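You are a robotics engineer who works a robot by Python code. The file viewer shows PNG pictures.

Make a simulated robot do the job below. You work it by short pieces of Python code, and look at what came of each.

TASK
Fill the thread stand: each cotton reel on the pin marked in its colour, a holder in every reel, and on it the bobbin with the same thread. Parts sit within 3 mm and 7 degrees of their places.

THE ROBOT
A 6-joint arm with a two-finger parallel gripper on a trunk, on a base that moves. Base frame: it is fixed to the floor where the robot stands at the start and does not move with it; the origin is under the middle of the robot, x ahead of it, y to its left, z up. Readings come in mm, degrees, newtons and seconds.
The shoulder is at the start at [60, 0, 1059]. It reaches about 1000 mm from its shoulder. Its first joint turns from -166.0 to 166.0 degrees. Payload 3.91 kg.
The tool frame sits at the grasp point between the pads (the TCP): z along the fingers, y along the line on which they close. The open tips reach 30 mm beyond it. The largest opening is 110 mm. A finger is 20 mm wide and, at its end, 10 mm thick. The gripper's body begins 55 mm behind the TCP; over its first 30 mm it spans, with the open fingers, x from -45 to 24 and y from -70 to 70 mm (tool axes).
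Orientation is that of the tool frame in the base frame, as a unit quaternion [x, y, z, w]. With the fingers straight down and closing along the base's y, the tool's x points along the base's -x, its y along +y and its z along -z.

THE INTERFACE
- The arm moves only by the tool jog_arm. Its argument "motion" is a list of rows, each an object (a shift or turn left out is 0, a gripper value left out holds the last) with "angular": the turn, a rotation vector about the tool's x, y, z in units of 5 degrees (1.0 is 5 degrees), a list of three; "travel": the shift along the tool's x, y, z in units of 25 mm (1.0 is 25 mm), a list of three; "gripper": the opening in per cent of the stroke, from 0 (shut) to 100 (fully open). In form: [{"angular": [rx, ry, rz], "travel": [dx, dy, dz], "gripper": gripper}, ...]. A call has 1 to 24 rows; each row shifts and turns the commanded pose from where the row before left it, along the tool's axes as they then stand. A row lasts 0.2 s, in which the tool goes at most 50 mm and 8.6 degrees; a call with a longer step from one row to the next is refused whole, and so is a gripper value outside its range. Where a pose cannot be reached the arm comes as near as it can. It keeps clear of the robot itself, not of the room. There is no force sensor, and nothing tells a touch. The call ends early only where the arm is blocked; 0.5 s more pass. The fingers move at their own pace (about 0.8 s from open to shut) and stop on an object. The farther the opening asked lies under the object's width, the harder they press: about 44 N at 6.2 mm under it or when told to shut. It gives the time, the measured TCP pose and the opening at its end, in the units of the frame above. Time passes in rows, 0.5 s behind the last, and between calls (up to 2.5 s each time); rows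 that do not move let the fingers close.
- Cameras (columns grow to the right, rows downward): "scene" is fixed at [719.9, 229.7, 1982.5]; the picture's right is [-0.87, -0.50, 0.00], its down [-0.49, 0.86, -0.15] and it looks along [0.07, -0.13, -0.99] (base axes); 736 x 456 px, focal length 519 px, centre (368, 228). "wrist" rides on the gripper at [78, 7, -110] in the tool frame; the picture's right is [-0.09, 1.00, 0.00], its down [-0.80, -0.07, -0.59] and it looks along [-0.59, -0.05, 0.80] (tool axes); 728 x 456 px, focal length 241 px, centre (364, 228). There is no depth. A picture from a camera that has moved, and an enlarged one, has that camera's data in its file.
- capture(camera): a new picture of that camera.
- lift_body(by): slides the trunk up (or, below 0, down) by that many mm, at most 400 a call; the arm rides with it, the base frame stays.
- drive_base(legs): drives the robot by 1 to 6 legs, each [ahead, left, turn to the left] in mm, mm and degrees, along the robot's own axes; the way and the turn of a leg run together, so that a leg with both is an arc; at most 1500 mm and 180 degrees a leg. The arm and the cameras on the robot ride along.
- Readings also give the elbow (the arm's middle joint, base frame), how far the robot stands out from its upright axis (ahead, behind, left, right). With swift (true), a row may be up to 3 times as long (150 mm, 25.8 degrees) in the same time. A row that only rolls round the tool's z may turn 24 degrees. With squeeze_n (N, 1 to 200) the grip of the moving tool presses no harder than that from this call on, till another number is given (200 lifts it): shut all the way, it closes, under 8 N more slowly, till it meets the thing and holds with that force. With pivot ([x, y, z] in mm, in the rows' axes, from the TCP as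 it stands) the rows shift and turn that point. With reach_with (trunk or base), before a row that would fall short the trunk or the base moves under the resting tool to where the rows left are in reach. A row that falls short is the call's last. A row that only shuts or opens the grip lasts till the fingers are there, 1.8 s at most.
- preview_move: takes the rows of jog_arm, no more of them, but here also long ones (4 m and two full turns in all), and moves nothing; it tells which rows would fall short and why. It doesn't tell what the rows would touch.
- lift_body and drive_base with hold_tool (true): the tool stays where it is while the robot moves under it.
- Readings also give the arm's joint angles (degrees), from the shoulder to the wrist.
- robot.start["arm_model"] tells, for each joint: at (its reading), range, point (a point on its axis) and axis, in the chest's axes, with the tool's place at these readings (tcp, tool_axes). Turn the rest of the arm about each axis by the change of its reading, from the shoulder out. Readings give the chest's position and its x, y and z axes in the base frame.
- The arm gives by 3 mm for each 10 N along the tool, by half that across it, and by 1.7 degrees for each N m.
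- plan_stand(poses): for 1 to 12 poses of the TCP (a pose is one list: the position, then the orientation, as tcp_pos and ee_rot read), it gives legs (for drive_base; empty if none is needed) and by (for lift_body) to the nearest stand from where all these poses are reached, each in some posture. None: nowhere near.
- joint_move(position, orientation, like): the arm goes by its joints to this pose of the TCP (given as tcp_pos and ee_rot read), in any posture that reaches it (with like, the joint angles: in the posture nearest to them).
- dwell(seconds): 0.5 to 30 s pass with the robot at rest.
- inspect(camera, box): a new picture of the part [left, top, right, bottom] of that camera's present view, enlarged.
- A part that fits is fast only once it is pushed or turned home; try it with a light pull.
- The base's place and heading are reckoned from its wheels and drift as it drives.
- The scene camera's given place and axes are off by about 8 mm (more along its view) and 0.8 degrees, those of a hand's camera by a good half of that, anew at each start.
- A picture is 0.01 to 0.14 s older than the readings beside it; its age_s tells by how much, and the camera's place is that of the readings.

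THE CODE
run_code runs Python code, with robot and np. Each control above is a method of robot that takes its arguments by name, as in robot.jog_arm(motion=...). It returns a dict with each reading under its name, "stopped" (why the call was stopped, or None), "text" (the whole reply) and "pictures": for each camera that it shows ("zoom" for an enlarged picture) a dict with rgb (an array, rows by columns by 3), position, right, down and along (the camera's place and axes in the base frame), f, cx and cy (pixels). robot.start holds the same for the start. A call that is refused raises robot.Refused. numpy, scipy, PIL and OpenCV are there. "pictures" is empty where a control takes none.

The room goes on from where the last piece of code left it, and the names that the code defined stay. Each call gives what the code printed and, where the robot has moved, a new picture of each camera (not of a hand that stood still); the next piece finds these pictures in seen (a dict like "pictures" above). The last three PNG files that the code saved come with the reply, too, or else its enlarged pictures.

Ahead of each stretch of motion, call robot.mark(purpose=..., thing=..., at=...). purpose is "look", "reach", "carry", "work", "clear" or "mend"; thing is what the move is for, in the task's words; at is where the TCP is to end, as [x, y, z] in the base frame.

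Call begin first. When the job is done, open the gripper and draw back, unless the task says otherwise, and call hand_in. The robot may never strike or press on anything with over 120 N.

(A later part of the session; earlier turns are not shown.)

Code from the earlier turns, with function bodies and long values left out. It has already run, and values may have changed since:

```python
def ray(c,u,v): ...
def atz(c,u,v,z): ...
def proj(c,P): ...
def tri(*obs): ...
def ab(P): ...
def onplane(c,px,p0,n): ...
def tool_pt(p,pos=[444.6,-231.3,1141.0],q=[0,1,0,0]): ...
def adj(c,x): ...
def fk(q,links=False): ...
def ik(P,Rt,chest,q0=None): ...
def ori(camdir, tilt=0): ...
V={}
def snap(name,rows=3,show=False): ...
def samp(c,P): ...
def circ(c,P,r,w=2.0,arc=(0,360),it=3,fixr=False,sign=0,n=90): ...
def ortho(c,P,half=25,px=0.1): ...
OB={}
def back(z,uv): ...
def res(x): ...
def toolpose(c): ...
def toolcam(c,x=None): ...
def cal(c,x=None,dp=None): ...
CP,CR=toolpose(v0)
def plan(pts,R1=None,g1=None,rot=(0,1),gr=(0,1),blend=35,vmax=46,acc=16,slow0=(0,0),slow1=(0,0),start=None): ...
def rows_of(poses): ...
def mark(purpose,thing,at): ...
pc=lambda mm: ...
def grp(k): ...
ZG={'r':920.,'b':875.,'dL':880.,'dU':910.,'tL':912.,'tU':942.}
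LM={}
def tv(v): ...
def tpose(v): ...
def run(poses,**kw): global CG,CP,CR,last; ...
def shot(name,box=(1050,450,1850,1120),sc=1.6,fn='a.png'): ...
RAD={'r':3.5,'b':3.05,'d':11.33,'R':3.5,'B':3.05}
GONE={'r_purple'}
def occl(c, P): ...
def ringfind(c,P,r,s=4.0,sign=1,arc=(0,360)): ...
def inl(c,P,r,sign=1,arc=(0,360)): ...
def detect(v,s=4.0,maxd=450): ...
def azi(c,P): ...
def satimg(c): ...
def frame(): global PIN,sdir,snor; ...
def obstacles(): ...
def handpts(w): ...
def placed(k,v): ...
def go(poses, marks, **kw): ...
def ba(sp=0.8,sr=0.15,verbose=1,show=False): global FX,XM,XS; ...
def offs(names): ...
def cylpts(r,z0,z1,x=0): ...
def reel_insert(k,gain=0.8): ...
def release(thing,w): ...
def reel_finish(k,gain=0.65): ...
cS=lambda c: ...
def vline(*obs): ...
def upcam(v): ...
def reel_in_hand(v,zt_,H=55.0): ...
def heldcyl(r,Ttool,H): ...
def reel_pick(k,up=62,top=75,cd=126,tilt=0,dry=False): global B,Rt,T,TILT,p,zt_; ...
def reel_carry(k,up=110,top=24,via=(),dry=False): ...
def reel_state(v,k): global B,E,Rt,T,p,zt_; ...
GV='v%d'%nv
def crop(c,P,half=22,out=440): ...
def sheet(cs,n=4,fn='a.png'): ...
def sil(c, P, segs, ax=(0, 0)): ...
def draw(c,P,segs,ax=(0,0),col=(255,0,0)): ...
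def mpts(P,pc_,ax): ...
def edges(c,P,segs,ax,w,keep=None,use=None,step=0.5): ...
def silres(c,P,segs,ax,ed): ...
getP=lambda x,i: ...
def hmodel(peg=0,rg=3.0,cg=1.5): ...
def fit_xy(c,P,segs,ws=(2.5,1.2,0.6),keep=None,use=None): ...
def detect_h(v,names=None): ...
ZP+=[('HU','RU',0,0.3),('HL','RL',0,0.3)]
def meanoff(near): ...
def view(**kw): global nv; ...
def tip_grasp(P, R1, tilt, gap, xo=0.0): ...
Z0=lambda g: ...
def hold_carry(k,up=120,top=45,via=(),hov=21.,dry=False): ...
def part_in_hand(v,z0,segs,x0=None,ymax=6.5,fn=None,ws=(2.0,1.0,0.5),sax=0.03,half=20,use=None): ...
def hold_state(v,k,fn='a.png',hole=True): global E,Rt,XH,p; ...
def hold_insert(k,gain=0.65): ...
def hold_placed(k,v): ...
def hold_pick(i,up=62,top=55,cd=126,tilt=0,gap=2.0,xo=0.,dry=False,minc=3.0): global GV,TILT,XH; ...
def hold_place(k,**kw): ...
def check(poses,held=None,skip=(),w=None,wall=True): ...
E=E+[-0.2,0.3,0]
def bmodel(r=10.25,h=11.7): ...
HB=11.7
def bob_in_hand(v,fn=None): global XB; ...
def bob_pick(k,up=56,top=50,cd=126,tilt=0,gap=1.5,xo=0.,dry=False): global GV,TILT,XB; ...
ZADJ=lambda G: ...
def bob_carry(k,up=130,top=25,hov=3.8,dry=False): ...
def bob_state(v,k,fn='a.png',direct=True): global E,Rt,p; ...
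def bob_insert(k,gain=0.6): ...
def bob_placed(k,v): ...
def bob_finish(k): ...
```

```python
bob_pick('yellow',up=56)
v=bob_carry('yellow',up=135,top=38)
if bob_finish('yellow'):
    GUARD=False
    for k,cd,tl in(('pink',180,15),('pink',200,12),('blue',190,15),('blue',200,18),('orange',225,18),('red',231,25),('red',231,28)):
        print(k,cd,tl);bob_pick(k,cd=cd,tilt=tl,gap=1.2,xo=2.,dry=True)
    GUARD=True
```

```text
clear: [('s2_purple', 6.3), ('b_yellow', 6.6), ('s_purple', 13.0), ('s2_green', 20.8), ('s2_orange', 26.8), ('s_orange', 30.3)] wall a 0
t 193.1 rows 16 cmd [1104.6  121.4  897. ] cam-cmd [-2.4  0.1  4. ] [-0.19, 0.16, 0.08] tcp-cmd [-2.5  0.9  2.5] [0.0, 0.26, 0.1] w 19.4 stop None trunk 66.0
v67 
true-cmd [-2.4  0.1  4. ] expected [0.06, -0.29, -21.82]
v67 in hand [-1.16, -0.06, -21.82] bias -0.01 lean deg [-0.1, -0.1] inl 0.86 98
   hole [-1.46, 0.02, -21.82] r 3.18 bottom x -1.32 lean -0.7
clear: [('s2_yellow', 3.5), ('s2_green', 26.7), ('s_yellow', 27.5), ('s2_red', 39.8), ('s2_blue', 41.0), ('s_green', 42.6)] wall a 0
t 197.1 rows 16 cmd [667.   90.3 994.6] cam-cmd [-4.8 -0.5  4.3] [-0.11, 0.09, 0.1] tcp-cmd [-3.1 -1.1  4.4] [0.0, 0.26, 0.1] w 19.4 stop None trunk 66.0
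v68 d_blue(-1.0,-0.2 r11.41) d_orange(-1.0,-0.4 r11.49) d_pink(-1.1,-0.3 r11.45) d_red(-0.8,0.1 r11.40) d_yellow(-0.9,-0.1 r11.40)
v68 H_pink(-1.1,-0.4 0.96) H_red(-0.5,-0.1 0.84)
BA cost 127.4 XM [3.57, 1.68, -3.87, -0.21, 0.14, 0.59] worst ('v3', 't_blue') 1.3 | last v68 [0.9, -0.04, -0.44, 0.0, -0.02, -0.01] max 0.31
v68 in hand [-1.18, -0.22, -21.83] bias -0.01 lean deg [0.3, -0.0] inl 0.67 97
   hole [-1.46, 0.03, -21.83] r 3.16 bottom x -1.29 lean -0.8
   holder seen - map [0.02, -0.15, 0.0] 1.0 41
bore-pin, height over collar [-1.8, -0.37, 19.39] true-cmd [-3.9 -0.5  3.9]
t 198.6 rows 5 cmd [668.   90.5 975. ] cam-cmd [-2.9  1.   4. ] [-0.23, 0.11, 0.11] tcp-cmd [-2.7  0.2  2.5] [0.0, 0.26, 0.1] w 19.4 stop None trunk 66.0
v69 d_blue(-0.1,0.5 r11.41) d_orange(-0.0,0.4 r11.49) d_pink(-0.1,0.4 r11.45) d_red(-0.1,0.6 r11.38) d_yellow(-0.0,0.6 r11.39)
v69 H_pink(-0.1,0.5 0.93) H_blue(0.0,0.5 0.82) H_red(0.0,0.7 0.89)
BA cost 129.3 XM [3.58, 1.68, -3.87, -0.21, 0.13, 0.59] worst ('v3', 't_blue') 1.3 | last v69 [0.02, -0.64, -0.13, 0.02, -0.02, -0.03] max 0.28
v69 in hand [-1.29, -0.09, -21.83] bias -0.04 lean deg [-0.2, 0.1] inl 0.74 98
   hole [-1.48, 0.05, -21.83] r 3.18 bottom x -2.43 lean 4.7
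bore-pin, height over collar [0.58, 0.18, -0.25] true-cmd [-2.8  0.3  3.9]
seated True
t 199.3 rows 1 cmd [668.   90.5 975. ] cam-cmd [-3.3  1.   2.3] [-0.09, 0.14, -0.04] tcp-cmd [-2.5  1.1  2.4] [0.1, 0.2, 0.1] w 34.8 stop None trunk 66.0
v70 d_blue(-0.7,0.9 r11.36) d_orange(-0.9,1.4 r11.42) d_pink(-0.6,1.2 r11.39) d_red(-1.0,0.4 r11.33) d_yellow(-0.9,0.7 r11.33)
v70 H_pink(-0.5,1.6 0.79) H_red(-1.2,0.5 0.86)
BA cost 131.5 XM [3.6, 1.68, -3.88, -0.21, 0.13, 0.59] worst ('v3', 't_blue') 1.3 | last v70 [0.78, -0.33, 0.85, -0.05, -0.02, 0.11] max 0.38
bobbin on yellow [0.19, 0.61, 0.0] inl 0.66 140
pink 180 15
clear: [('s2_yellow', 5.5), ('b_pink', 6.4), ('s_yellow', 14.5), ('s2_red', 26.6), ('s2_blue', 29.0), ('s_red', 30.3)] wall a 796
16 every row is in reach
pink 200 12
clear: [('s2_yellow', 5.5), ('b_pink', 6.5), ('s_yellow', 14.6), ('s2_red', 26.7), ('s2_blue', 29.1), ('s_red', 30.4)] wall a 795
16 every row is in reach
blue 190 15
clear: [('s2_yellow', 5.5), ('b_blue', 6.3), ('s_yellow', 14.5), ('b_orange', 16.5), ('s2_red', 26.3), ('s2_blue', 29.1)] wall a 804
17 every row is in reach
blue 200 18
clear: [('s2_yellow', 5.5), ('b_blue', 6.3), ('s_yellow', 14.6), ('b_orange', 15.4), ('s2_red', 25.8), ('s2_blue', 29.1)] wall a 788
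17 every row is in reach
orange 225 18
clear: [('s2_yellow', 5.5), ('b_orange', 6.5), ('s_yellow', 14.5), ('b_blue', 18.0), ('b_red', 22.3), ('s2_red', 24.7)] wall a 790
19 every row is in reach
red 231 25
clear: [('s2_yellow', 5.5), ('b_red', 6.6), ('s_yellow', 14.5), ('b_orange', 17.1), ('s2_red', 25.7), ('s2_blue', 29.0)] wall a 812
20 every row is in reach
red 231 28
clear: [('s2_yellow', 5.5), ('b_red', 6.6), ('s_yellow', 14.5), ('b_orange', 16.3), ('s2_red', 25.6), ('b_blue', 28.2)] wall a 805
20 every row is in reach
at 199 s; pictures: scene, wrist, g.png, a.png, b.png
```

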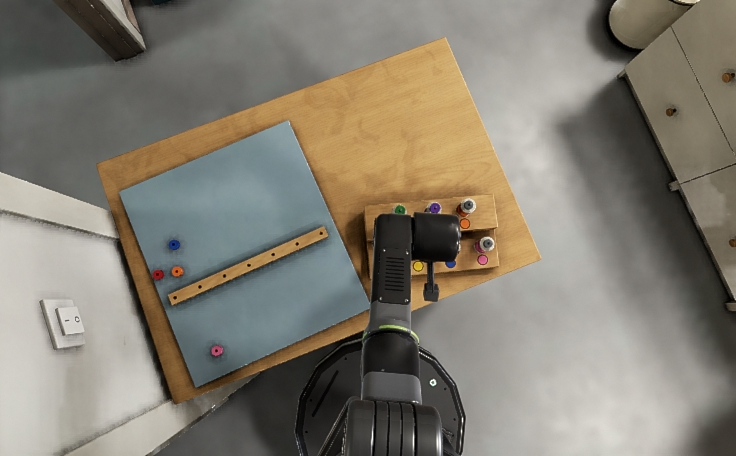

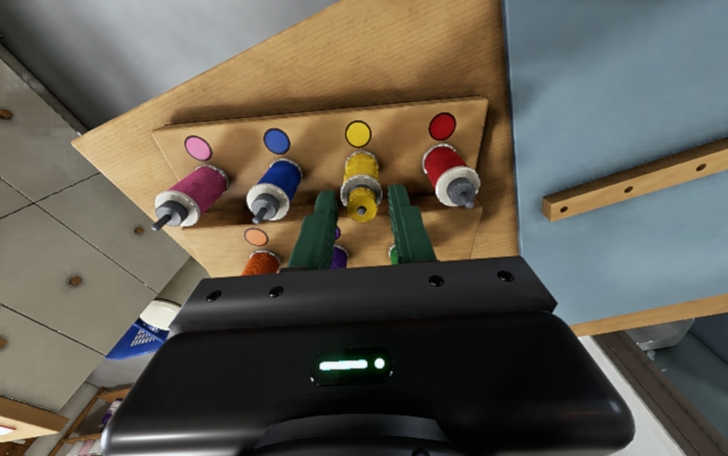

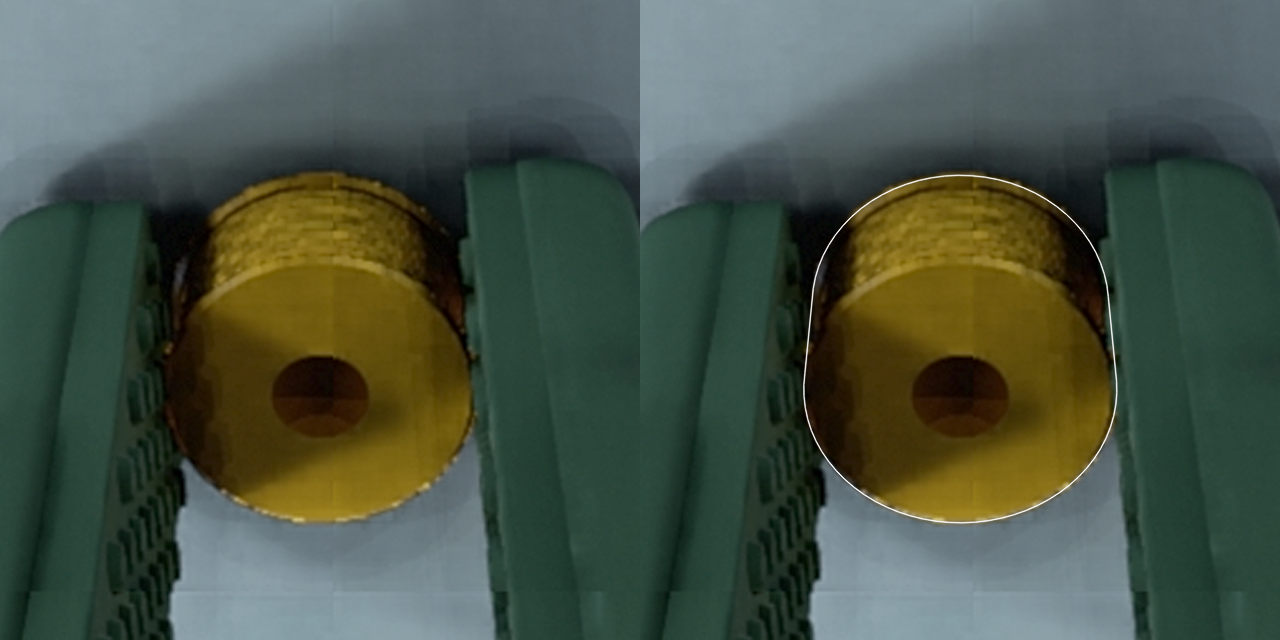

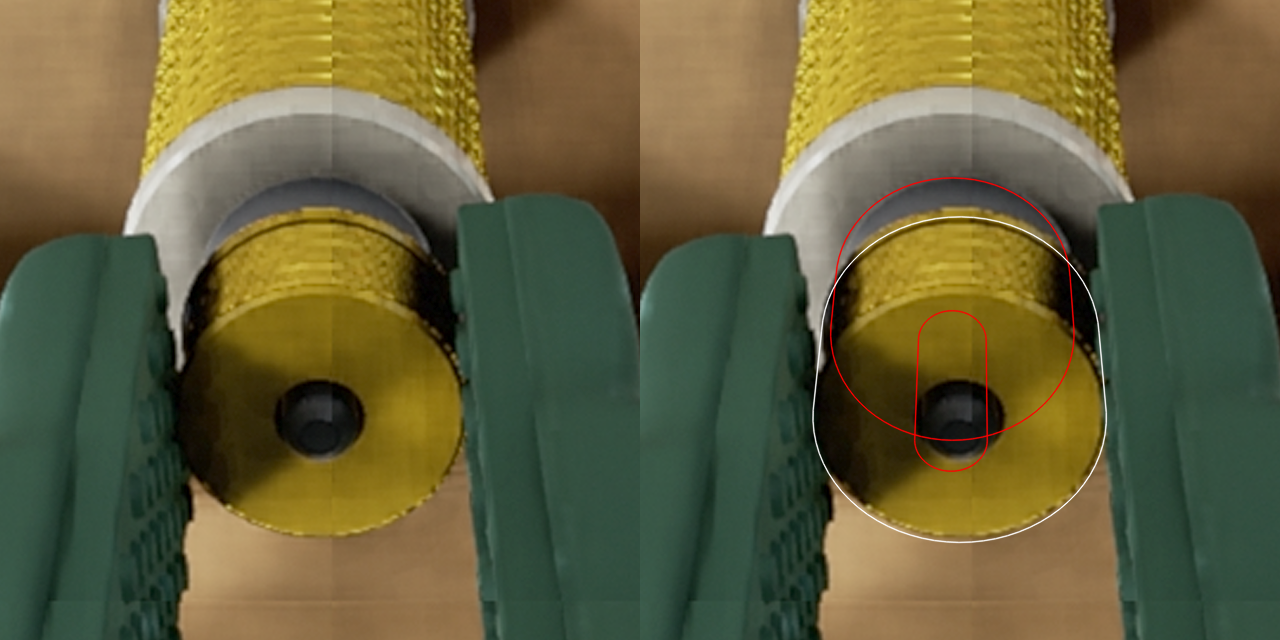

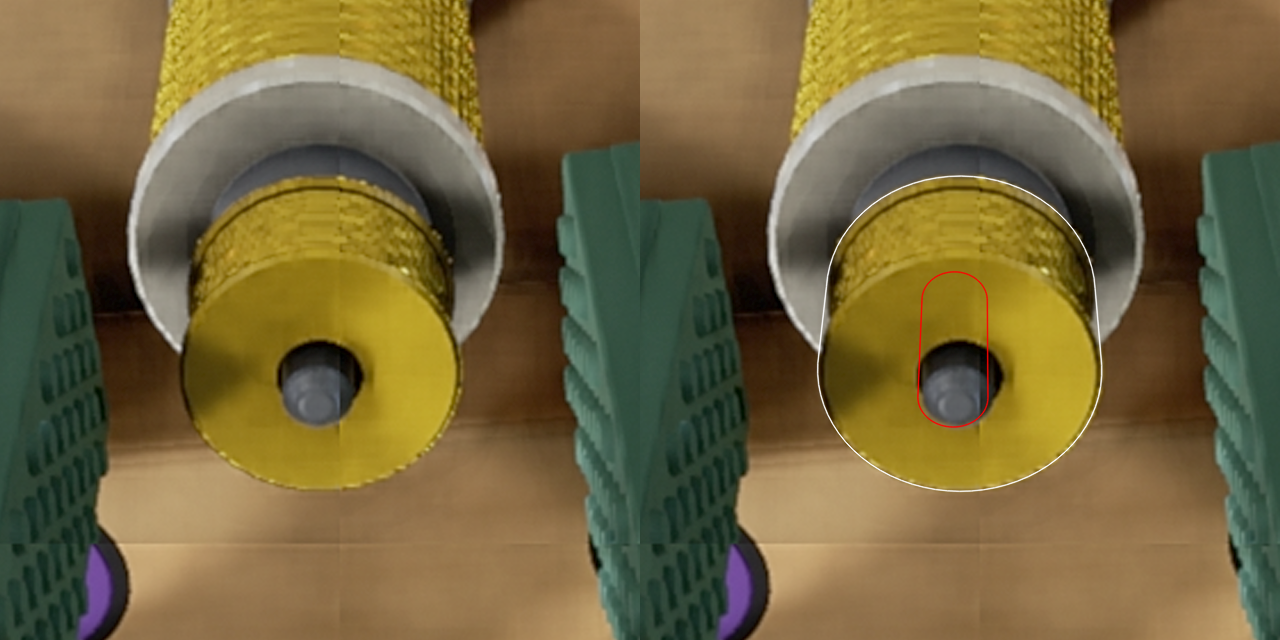

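```python
c=tv('v59');
for i in range(7): LM['k_%d'%i]=LM['h_%d'%i].copy()
Q,_=ringfind(c,LM['k_5'],3.6,2);print(circ(c,Q,3.6,1.0,sign=1),LM['k_5'])
RAD['k']=round(circ(c,Q,3.6,1.0,sign=1)[1],2);ZG['k']=ZG['h'];ZP.append(('k','h',0,0.3))
def detect_k(v):
    c=tv(v);out=[]
    for i in range(7):
        k='k_%d'%i;P=LM[k]
        if occl(c,P) or np.linalg.norm(P-c['position'])>330: continue
        r=RAD['k'];Q,sc=ringfind(c,P,r,3)
        try: Q,r2,e=circ(c,Q,r,0.7,sign=1)
        except Exception: continue
        if abs(r2-r)<0.2 and e<0.09 and inl(c,Q,r2)>0.8 and sc>0.12: OB[v,k]=proj(c,Q);out.append('%s(%.1f,%.1f r%.2f)'%(k,*(Q-P)[:2],r2))
    print(v,' '.join(out))
for v in('v51','v52','v53','v55','v56','v57','v59','v60','v61','v63','v67','v68','v69'): detect_k(v)
ba(show=True)
for v,k in(('v63','purple'),('v67','yellow')):
    p,Rt=tpose(v);print(v,ori(0,0)@Rt.T@(LM['b_'+k]-p),p-V[v]['cmd'][0])
```

```text
(array([1030.5,  380.4,  883.6]), np.float64(3.740155911085043), np.float64(0.01759030063829803)) [1030.5  380.4  883.6]
v51 k_2(-0.0,0.1 r3.78) k_3(-0.0,0.1 r3.77) k_4(-0.1,0.0 r3.75)
v52 k_0(-0.1,0.0 r3.72) k_1(-0.1,0.0 r3.72)
v53 k_0(-0.1,0.0 r3.73) k_1(-0.1,-0.0 r3.73)
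v55 k_5(0.0,-0.1 r3.76)
v56 k_0(-0.1,0.1 r3.68) k_1(-0.1,0.0 r3.70)
v57 k_0(-0.1,0.1 r3.69) k_1(-0.1,0.0 r3.69) k_2(-0.1,0.0 r3.71)
v59 k_4(0.1,0.1 r3.73) k_5(0.1,0.0 r3.74) k_6(0.0,-0.0 r3.74)
v60 k_0(-0.1,-0.0 r3.72)
v61 k_0(-0.1,-0.0 r3.73) k_1(-0.1,-0.0 r3.73)
v63 k_0(-0.1,0.4 r3.76) k_1(-0.2,0.2 r3.77)
v67 
v68 
v69 k_0(-0.3,0.0 r3.70)
{'HL': 936.6, 'HU': 966.49, 'RL': 936.57, 'RU': 966.5, 'b': 879.19, 'dL': 881.63, 'dU': 911.57, 'h': 883.55, 'k': 883.51, 'r': 922.45, 'tL': 914.44, 'tU': 944.62}
BA cost 132.2 XM [3.59, 1.68, -3.88, -0.21, 0.13, 0.59] worst ('v3', 't_blue') 1.3 | last v70 [0.77, -0.33, 0.85, -0.05, -0.02, 0.11] max 0.37
v63 [ -1.    0.2 -19.8] [-2.5  0.9  2.7]
v67 [  0.1  -0.3 -21.8] [-2.4  0.1  4. ]
at 199 s; pictures: none, as the robot has not moved
```

```python
ZADJ=lambda G:0.
def bob_in_hand(v,fn=None):
    global XB
    z0=Z0('b');t,F=upcam(v)
    Q,_=ringfind(t,np.array([XB[0],0,z0]),3.1,3);Q,r2,e=circ(t,Q,3.1,0.6,sign=1)
    X=part_in_hand(v,z0,bmodel(),x0=np.r_[Q[:2],0,0,0],ymax=7.0,ws=(1.0,0.6,0.5),sax=0.04,half=18)
    print('   hole',np.round(Q,2).tolist(),'r',round(r2,2))
    XB=np.r_[0.5*(Q[:2]+X[:2]),z0,X[3],0]
    cc=crop(t,Q-[0,0,10],22,640);cc['rgb']=(255*(cc['rgb']/255.)**0.75).astype(np.uint8)
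    if fn: sheet([cc,draw(cc,XB[:3],bmodel(),XB[3:],col=(255,255,255))],2,fn)
bob_pick('pink',up=50,cd=190,tilt=14,gap=1.2,xo=1.5)
bob_carry('pink',up=110,top=28,dry=True)
```

```text
clear: [('s2_yellow', 5.5), ('b_pink', 6.4), ('s_yellow', 14.4), ('s2_red', 23.9), ('s2_blue', 29.0), ('s_red', 30.3)] wall a 793
t 205.0 rows 17 cmd [927.  475.4 897.2] cam-cmd [-3.8  0.5  3.8] [0.2, 0.16, 0.1] tcp-cmd [-4.2 -0.5  2.8] [0.14, 0.18, 0.07] w 19.6 stop None trunk 66.0
v71 k_3(-0.1,0.5 r3.71) k_4(-0.1,0.5 r3.70)
BA cost 133.3 XM [3.58, 1.67, -3.85, -0.21, 0.13, 0.59] worst ('v3', 't_blue') 1.3 | last v71 [0.01, -0.59, -0.21, -0.03, -0.04, 0.03] max 0.13
true-cmd [-3.8 -0.1  3.6] expected [-7.47, 0.03, -21.59]
v71 in hand [-7.47, -0.03, -21.6] bias -0.15 lean deg [-3.0, 0.1] inl 1.0 96
   hole [-6.56, -0.06, -21.6] r 3.15
clear: [('s2_pink', 3.7), ('s_pink', 27.7), ('s2_blue', 29.9), ('s2_yellow', 33.5), ('s2_red', 44.5), ('s_blue', 47.2)] wall a 793
at 205 s; pictures: scene, wrist, g.png
```

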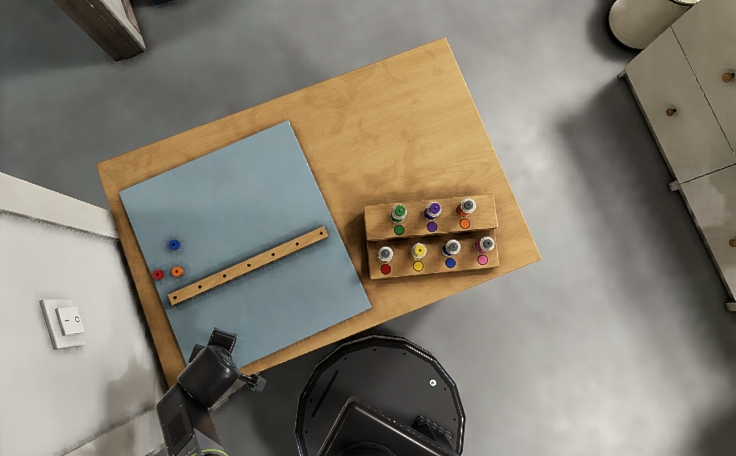

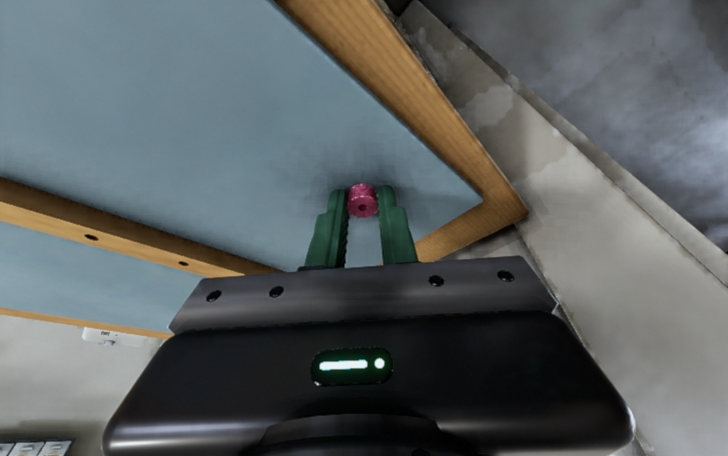

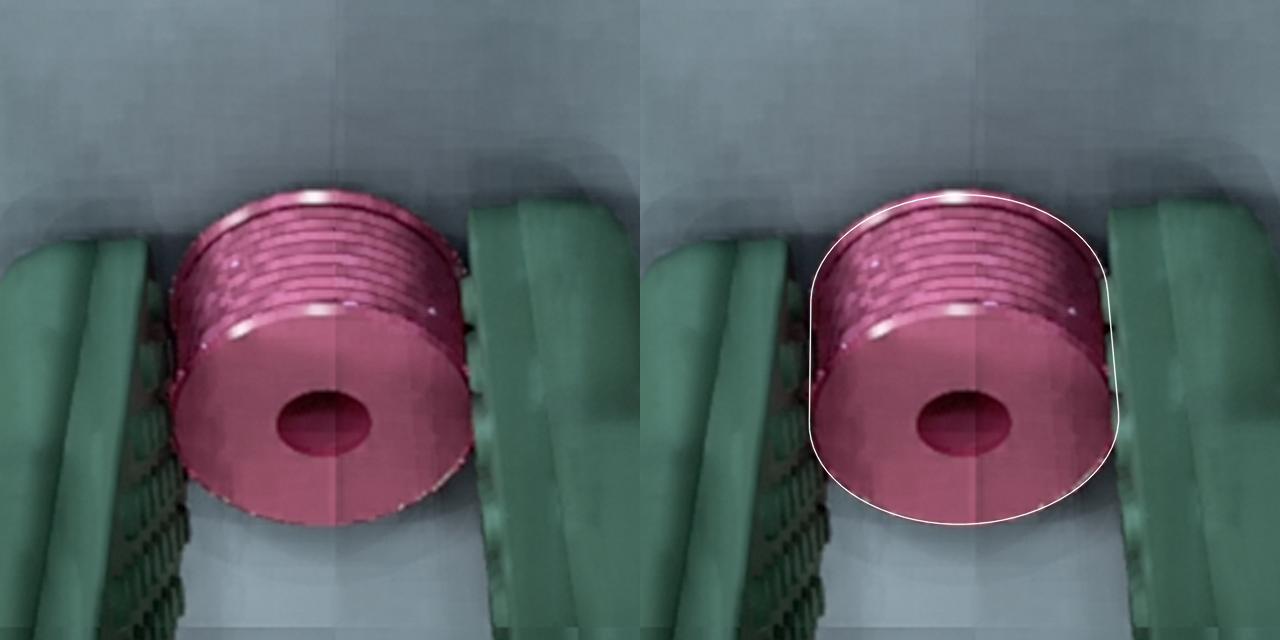

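```python
def bob_in_hand(v,fn=None):
    global XB
    z0=Z0('b');t,F=upcam(v)
    Q,_=ringfind(t,np.array([XB[0],0,z0]),3.1,3);Q,r2,e=circ(t,Q,3.1,0.6,sign=1)
    Qf,_,ef=circ(t,Q-[0,0,0.3],10.25,0.7,arc=(135,225),fixr=True);Qb,_,eb=circ(t,Q-[0,0,HB-0.3],10.25,0.6,arc=(-45,45),fixr=True)
    print(v,'hole',np.round(Q,2).tolist(),'r',round(r2,2),'far rim dx',round(Qf[0]-Q[0],2),'foot dx',round(Qb[0]-Q[0],2))
    XB=np.r_[Q[0]+0.1,Q[1],z0,0,0]
    cc=crop(t,Q-[0,0,10],22,640);cc['rgb']=(255*(cc['rgb']/255.)**0.75).astype(np.uint8)
    if fn: sheet([cc,draw(cc,XB[:3],bmodel(),XB[3:],col=(255,255,255))],2,fn)
def tie(k):
    for it in range(2):
        bob_in_hand(GV);p,Rt=tpose(GV);t,F=upcam(GV);x0=F@Rt.T@(LM['b_'+k]-p)
        OB[GV,'b_'+k]=proj(t,[XB[0],x0[1],XB[2]]);ba()
    bob_in_hand(GV,'g.png');p,Rt=tpose(GV);print('expected',np.round(F@Rt.T@(LM['b_'+k]-p),2).tolist(),'true-cmd',p-V[GV]['cmd'][0])
tie('pink')
for v in('v59','v63'):
    pass
```

```text
v71 hole [-6.56, -0.06, -21.6] r 3.15 far rim dx 0.13 foot dx -0.02
BA cost 135.1 XM [3.52, 1.64, -3.76, -0.21, 0.13, 0.59] worst ('v3', 't_blue') 1.3 | last v71 [0.42, -0.54, 0.18, 0.08, 0.04, -0.11] max 0.3
v71 hole [-7.07, -0.01, -22.1] r 3.16 far rim dx 0.09 foot dx 0.06
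BA cost 135.1 XM [3.52, 1.64, -3.76, -0.21, 0.13, 0.59] worst ('v3', 't_blue') 1.3 | last v71 [0.42, -0.53, 0.18, 0.08, 0.04, -0.11] max 0.3
v71 hole [-7.07, -0.01, -22.1] r 3.16 far rim dx 0.09 foot dx 0.06
expected [-7.02, 0.08, -22.08] true-cmd [-3.4 -0.   4. ]
at 205 s; pictures: g.png
```

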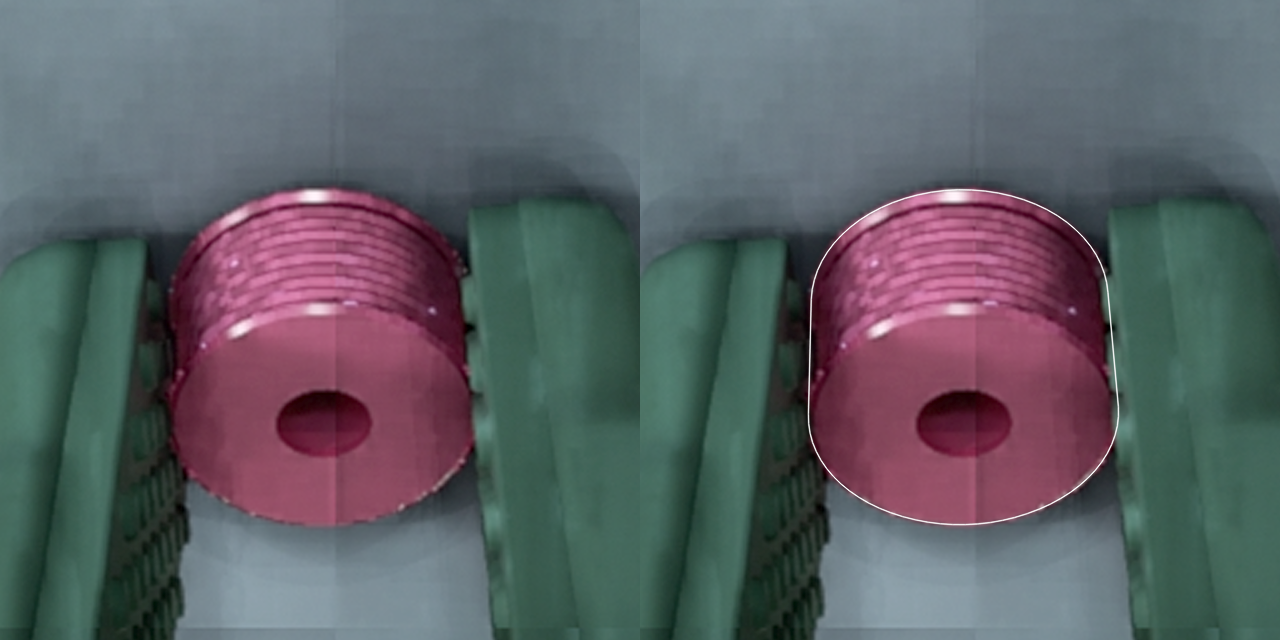

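```python
v=bob_carry('pink',up=110,top=28)
bob_finish('pink')
```

```text
clear: [('s2_pink', 3.8), ('s_pink', 27.8), ('s2_blue', 30.0), ('s2_yellow', 33.7), ('s2_red', 44.8), ('s_blue', 47.5)] wall a 793
t 210.0 rows 19 cmd [549.5  12.1 994.7] cam-cmd [-3.1 -1.7  4.6] [0.05, -0.15, 0.3] tcp-cmd [-1.9  0.3  4.1] [0.14, 0.03, 0.36] w 19.6 stop None trunk 66.0
v72 d_blue(0.4,-2.0 r11.40) d_pink(0.3,-2.1 r11.41) d_purple(0.7,-2.1 r11.39) d_red(0.4,-1.9 r11.40) d_yellow(0.4,-2.0 r11.40) k_0(0.4,-1.9 r3.68)
v72 H_pink(0.4,-2.1 0.84) H_blue(0.6,-2.0 0.86) H_red(0.5,-1.9 0.88)
BA cost 139.1 XM [3.53, 1.64, -3.86, -0.21, 0.13, 0.58] worst ('v3', 't_blue') 1.3 | last v72 [-0.24, 1.71, -0.4, 0.1, -0.01, 0.01] max 0.34
v72 hole [-6.99, 0.01, -22.01] r 3.15 far rim dx -0.12 foot dx 0.13
   holder seen - map [0.06, 0.01, 0.0] 0.95 40
bore-pin, height over collar [-0.88, 0.19, 19.57] true-cmd [-3.4 -0.   4.2]
t 211.5 rows 5 cmd [550.   12.  974.8] cam-cmd [-3.1  1.   3.8] [0.07, -0.09, 0.38] tcp-cmd [-3.  -1.   3.2] [0.14, 0.03, 0.36] w 19.6 stop None trunk 66.0
v73 d_blue(-1.0,1.3 r11.37) d_pink(-0.9,1.2 r11.39) d_purple(-1.1,1.5 r11.35) d_red(-1.4,1.4 r11.38) d_yellow(-1.2,1.4 r11.38) k_0(-2.2,1.5 r3.66)
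v73 H_blue(-0.9,1.4 0.83) H_red(-1.7,1.4 0.91)
BA cost 142.4 XM [3.53, 1.64, -3.85, -0.21, 0.13, 0.59] worst ('v3', 't_blue') 1.3 | last v73 [0.65, -1.27, 0.02, 0.02, -0.11, -0.08] max 0.41
v73 hole [-6.99, 0.01, -22.02] r 3.19 far rim dx -0.12 foot dx 0.17
bore-pin, height over collar [0.59, -0.22, -0.68] true-cmd [-2.5 -0.3  3.8]
seated True
t 212.3 rows 1 cmd [550.   12.  974.8] cam-cmd [-3.9 -0.8  2.7] [0.06, -0.21, -0.24] tcp-cmd [-3.2 -1.2  2.7] [0.33, -0.23, -0.12] w 33.8 stop None trunk 66.0
v74 d_blue(-1.4,-0.3 r11.36) d_pink(-1.3,-0.2 r11.36) d_purple(-1.7,-0.2 r11.35) d_red(-1.8,-0.7 r11.37) d_yellow(-1.6,-0.5 r11.36) k_0(-2.4,-0.8 r3.66)
v74 H_blue(-1.6,-0.2 0.83) H_red(-2.3,-0.6 0.88)
BA cost 144.1 XM [3.5, 1.63, -3.78, -0.22, 0.14, 0.58] worst ('v3', 't_blue') 1.3 | last v74 [1.12, 0.27, 0.41, 0.08, -0.02, 0.04] max 0.33
bobbin on pink [-0.22, 0.46, 0.0] inl 0.8 140
at 212 s; pictures: scene, wrist, a.png, b.png
```

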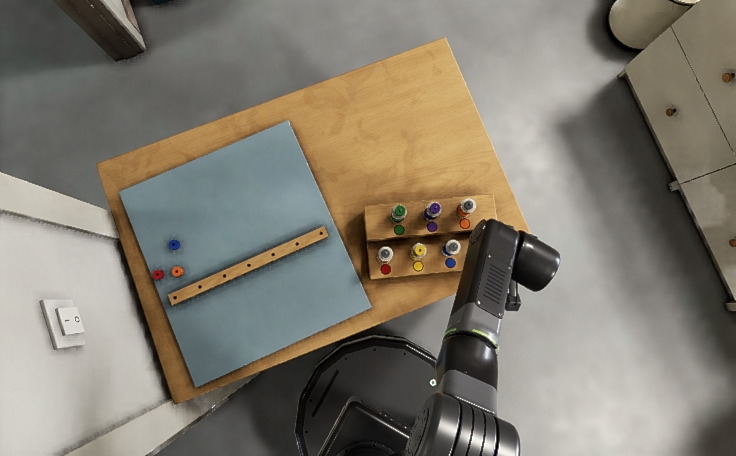

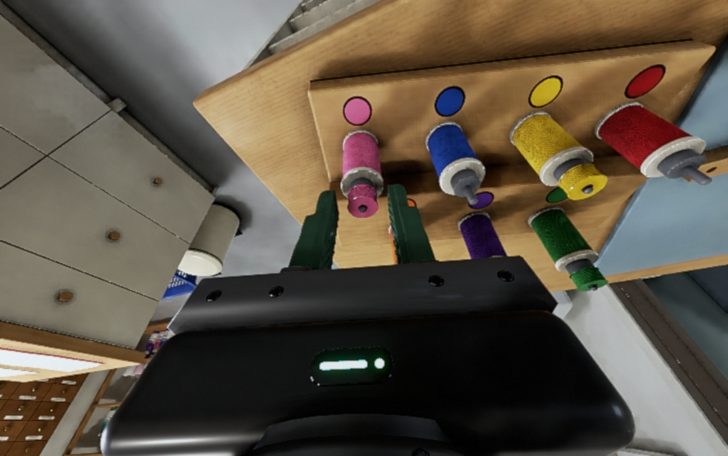

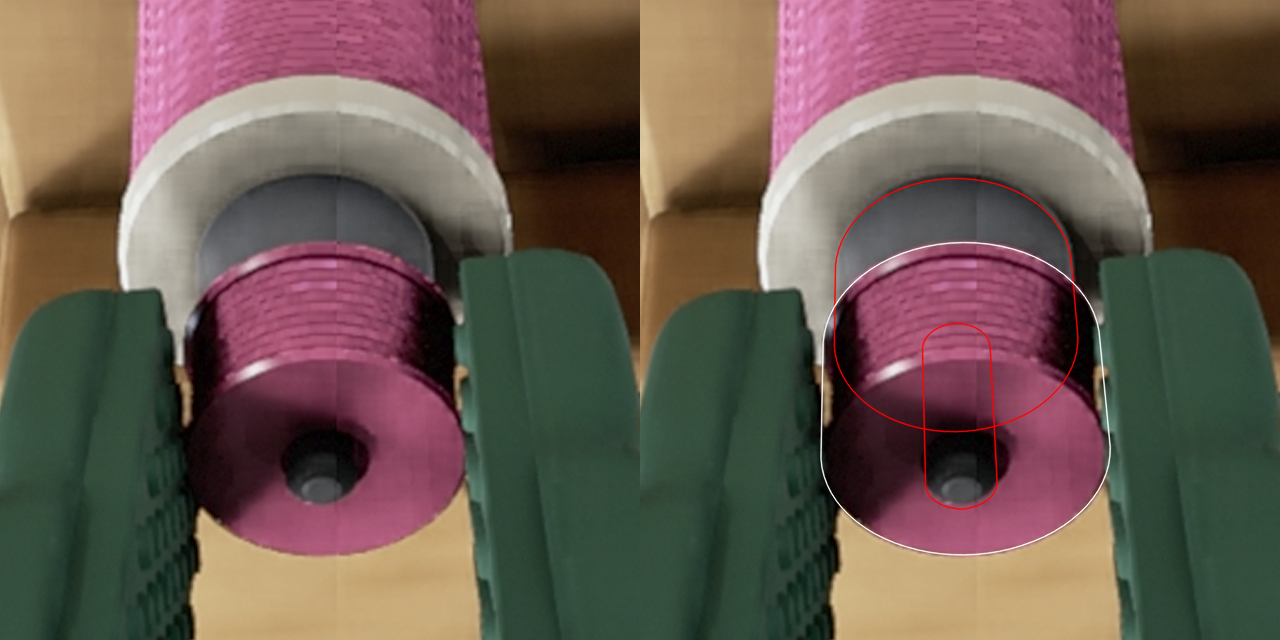

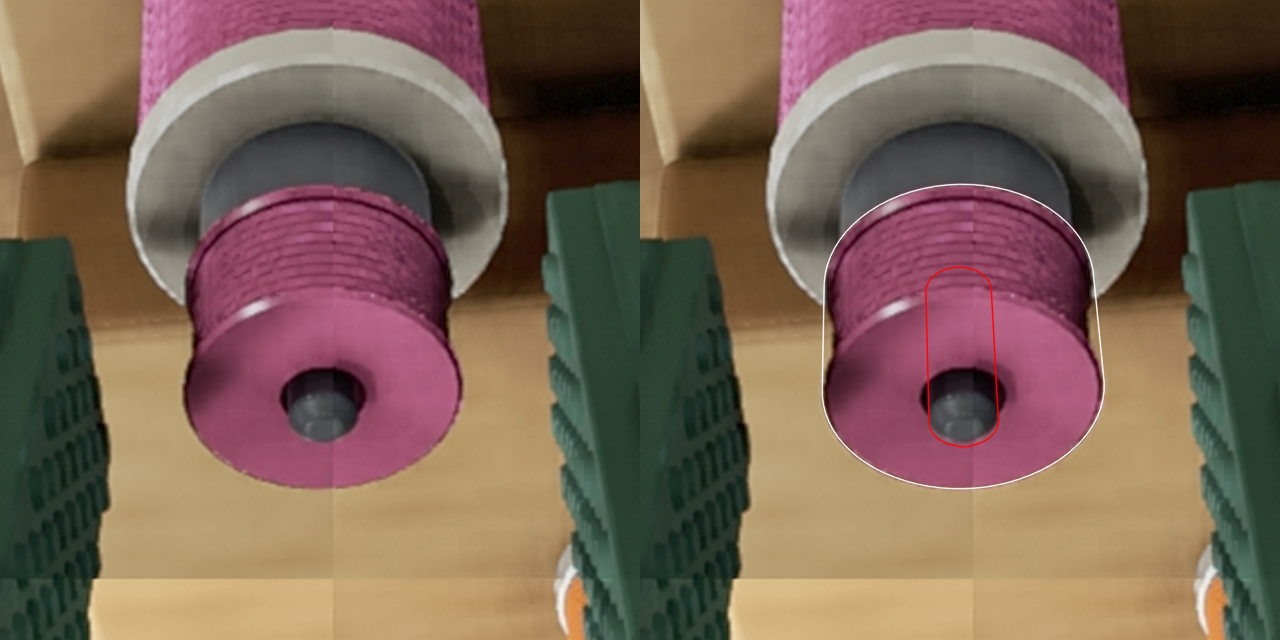

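```python
bob_pick('blue',up=62,cd=195,tilt=16,gap=1.2,xo=1.5);tie('blue')
v=bob_carry('blue',up=115,top=34)
bob_finish('blue')
```

```text
clear: [('b_blue', 6.3), ('s2_pink', 6.3), ('s_pink', 13.7), ('b_orange', 15.3), ('s2_red', 20.5), ('s2_yellow', 26.4)] wall a 797
t 217.8 rows 21 cmd [1125.4  330.4  896.9] cam-cmd [-1.8  2.2  3.9] [-0.06, -0.27, 0.04] tcp-cmd [-1.3  1.2  1.8] [-0.14, -0.15, 0.19] w 19.6 stop None trunk 66.0
v75 b_orange(0.6,1.9 r3.17) b_red(0.9,2.1 r3.17) k_5(0.1,2.0 r3.82) k_6(0.5,2.4 r3.80)
BA cost 146.9 XM [3.52, 1.62, -3.8, -0.22, 0.14, 0.58] worst ('v3', 't_blue') 1.3 | last v75 [0.16, -1.13, -1.03, 0.01, -0.03, 0.06] max 0.08
true-cmd [-1.7  1.1  2.9] expected [-5.61, 0.43, -20.75]
v75 hole [-6.27, -0.04, -20.72] r 3.15 far rim dx 0.1 foot dx -0.13
v75 hole [-6.27, -0.04, -20.72] r 3.15 far rim dx 0.1 foot dx -0.13
BA cost 149.3 XM [3.59, 1.62, -3.86, -0.22, 0.13, 0.58] worst ('v3', 't_blue') 1.3 | last v75 [0.12, -1.15, -1.27, 0.16, -0.01, -0.01] max 0.78
v75 hole [-5.9, -0.07, -20.39] r 3.15 far rim dx 0.14 foot dx -0.18
BA cost 149.2 XM [3.58, 1.62, -3.86, -0.22, 0.13, 0.58] worst ('v3', 't_blue') 1.3 | last v75 [0.13, -1.14, -1.29, 0.16, -0.01, -0.01] max 0.77
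v75 hole [-5.89, -0.07, -20.38] r 3.15 far rim dx 0.14 foot dx -0.19
expected [-5.64, 0.44, -20.41] true-cmd [-1.7  1.1  2.6]
clear: [('s2_blue', 3.2), ('b_orange', 21.5), ('s_blue', 27.2), ('s2_red', 33.6), ('s2_yellow', 35.1), ('b_red', 37.1)] wall a 797
t 221.9 rows 19 cmd [608.3  52.3 992.9] cam-cmd [-2.7  0.2  2.4] [0.01, 0.03, 0.3] tcp-cmd [-3.3 -1.3  2.6] [0.08, -0.01, 0.46] w 19.6 stop None trunk 66.0
v76 d_blue(0.2,0.3 r11.34) d_pink(0.4,0.4 r11.39) d_red(-0.4,0.1 r11.34) d_yellow(-0.1,0.2 r11.34) k_0(-1.4,0.2 r3.67) k_1(-1.6,0.0 r3.67)
v76 H_red(-0.8,0.2 0.86)
BA cost 151.7 XM [3.57, 1.61, -3.89, -0.22, 0.13, 0.58] worst ('v3', 't_blue') 1.3 | last v76 [-0.43, -0.1, 0.74, 0.02, -0.04, -0.05] max 0.44
v76 hole [-5.87, -0.06, -20.35] r 3.15 far rim dx 0.08 foot dx -0.18
   holder seen - map [0.04, 0.02, 0.0] 0.98 41
bore-pin, height over collar [-0.49, 0.3, 18.43] true-cmd [-3.1  0.1  3.1]
t 223.2 rows 5 cmd [608.6  52.2 974.2] cam-cmd [-4.  -1.6  4.8] [0.04, 0.02, 0.25] tcp-cmd [-3.  -0.5  2.2] [0.08, -0.01, 0.46] w 19.6 stop None trunk 66.0
v77 d_blue(-0.8,-1.5 r11.47) d_pink(-1.2,-1.8 r11.51) d_red(-0.1,-1.1 r11.46) d_yellow(-0.5,-1.3 r11.46) k_0(0.5,-1.1 r3.70) k_1(0.7,-0.9 r3.72)
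v77 H_red(0.4,-1.3 0.91)
BA cost 155.6 XM [3.57, 1.61, -3.89, -0.22, 0.13, 0.58] worst ('v3', 't_blue') 1.3 | last v77 [1.03, 1.03, -1.16, 0.01, -0.05, 0.03] max 0.14
v77 hole [-4.63, -0.82, -20.35] r 3.52 far rim dx -1.18 foot dx -1.0
bore-pin, height over collar [-0.2, 0.89, 0.19] true-cmd [-3.  -0.6  3.6]
seated False
at 223 s; pictures: scene, wrist, g.png, b.png, a.png
```

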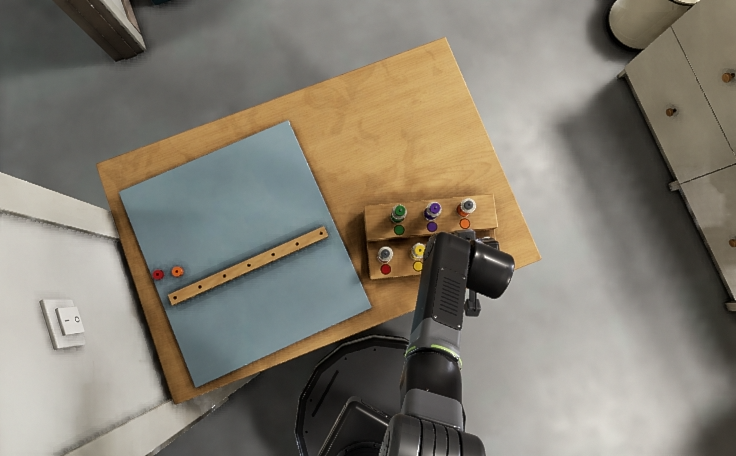

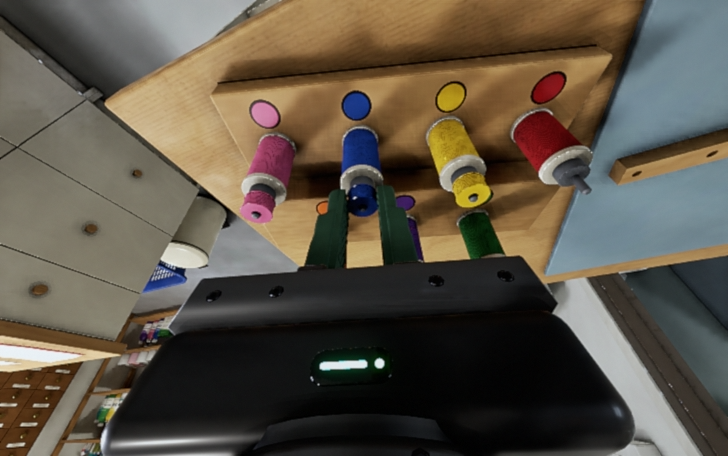

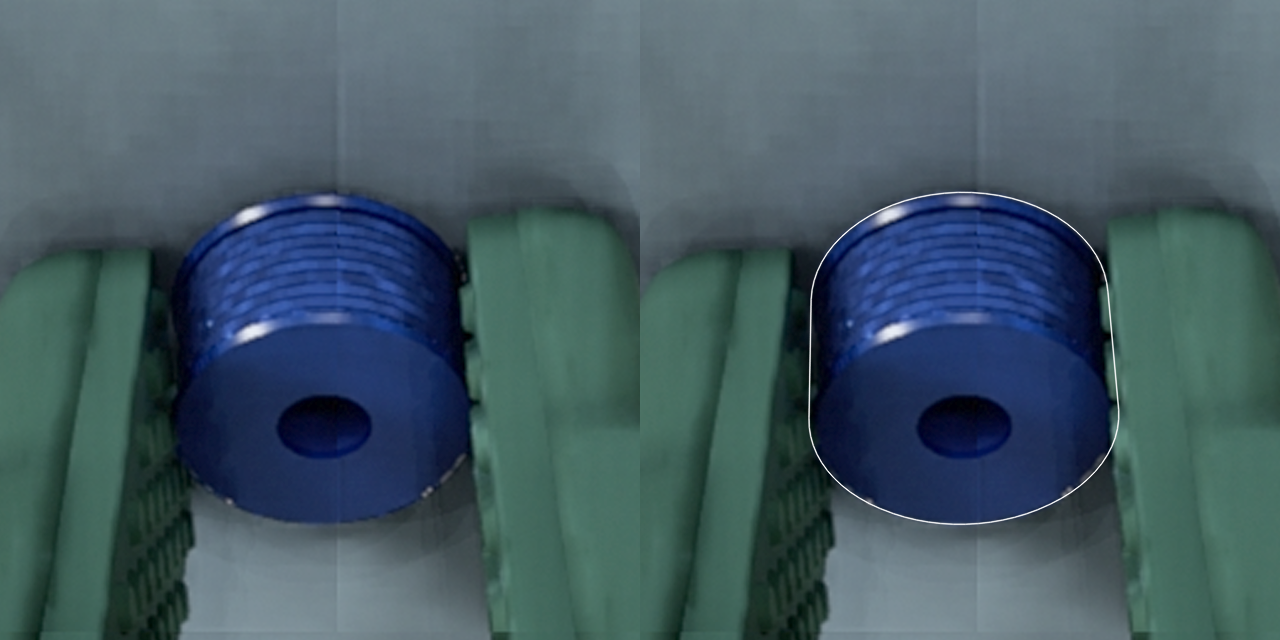

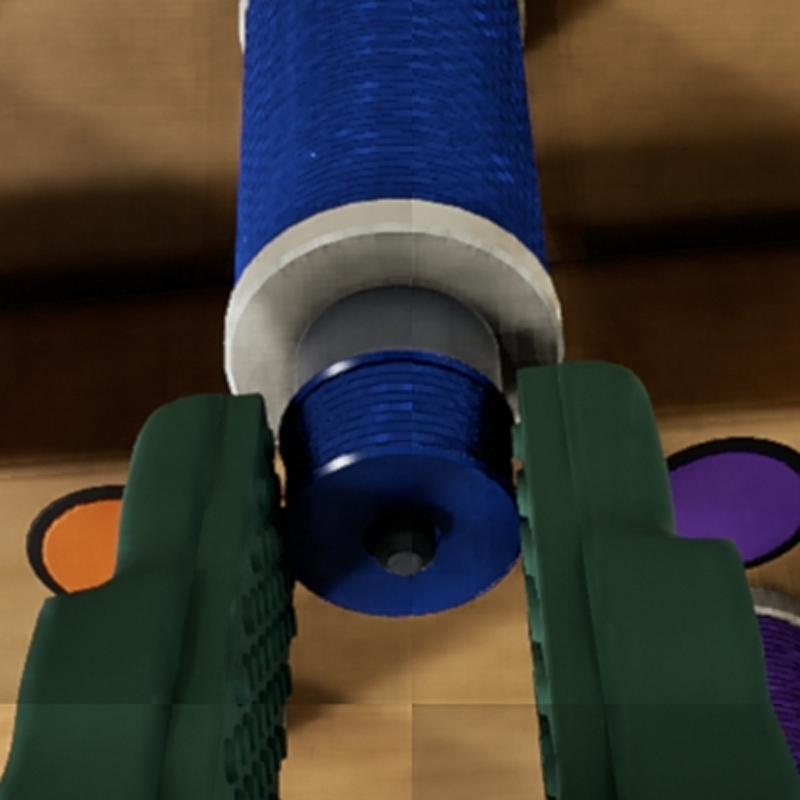

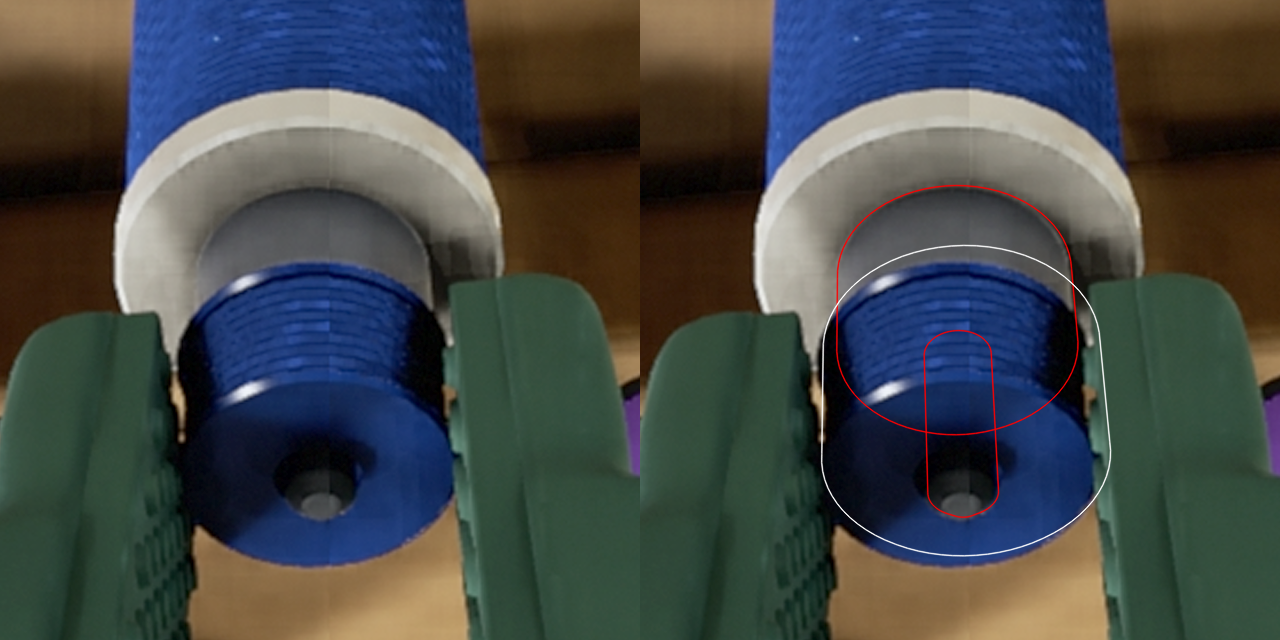

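```python
release('blue bobbin',34);v=view(fn='b.png');bob_placed('blue',v)
def bob_insert(k,gain=0.6):
    assert np.hypot(*E[:2])<2.2 and 16<E[2]<22,E
    A=CP-np.r_[E[:2]*gain,0];end=A+[0,0,-(E[2]+0.3)]
    mark('carry',k+' bobbin',end)
    run(plan([A+[0,0,-1.8],end],blend=1,vmax=6,acc=5,slow0=(8,4.0),slow1=(3,4)))
    v=view(box=(1250,560,1650,960),sc=2.5,fn='a.png');t,F=upcam(v);p,Rt=tpose(v)
    Qf,_,ef=circ(t,XB[:3]-[0,0,0.3],10.25,1.2,arc=(135,225),fixr=True);e=p+Rt@F.T@(XB[:3]-[0,0,HB])-LM['H_'+k]-[0,0,9]
    ok=abs(Qf[0]-XB[0])<0.6 and abs(e[2])<1.5 and np.hypot(*e[:2])<1.8;print('slip',round(Qf[0]-XB[0],2),'seat',np.round(e,2).tolist(),'seated',ok);return ok
bob_pick('orange',up=58,cd=222,tilt=18,gap=1.2,xo=2.,dry=True)
```

```text
t 223.7 rows 1 cmd [608.6  52.2 974.2] cam-cmd [-3.9 -1.   5.1] [0.11, -0.0, 0.24] tcp-cmd [-2.2 -1.1  3.3] [0.08, -0.01, 0.46] w 34.4 stop None trunk 66.0
v78 d_blue(-0.9,-1.5 r11.46) d_pink(-1.3,-1.8 r11.51) d_red(-0.2,-1.1 r11.47) d_yellow(-0.6,-1.3 r11.46) k_0(0.3,-1.2 r3.70) k_1(0.5,-1.0 r3.70)
v78 H_red(0.3,-1.3 0.91)
BA cost 159.6 XM [3.59, 1.61, -3.95, -0.22, 0.13, 0.58] worst ('v3', 't_blue') 1.3 | last v78 [1.15, 0.97, -1.15, 0.02, -0.05, 0.04] max 0.29
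bobbin on blue [0.14, -0.2, 0.0] inl 0.71 140
clear: [('s2_blue', 6.2), ('b_orange', 6.4), ('s_blue', 12.6), ('s2_red', 18.7), ('b_red', 23.9), ('s2_yellow', 27.4)] wall a 790
19 every row is in reach
at 224 s; pictures: scene, wrist, b.png
```

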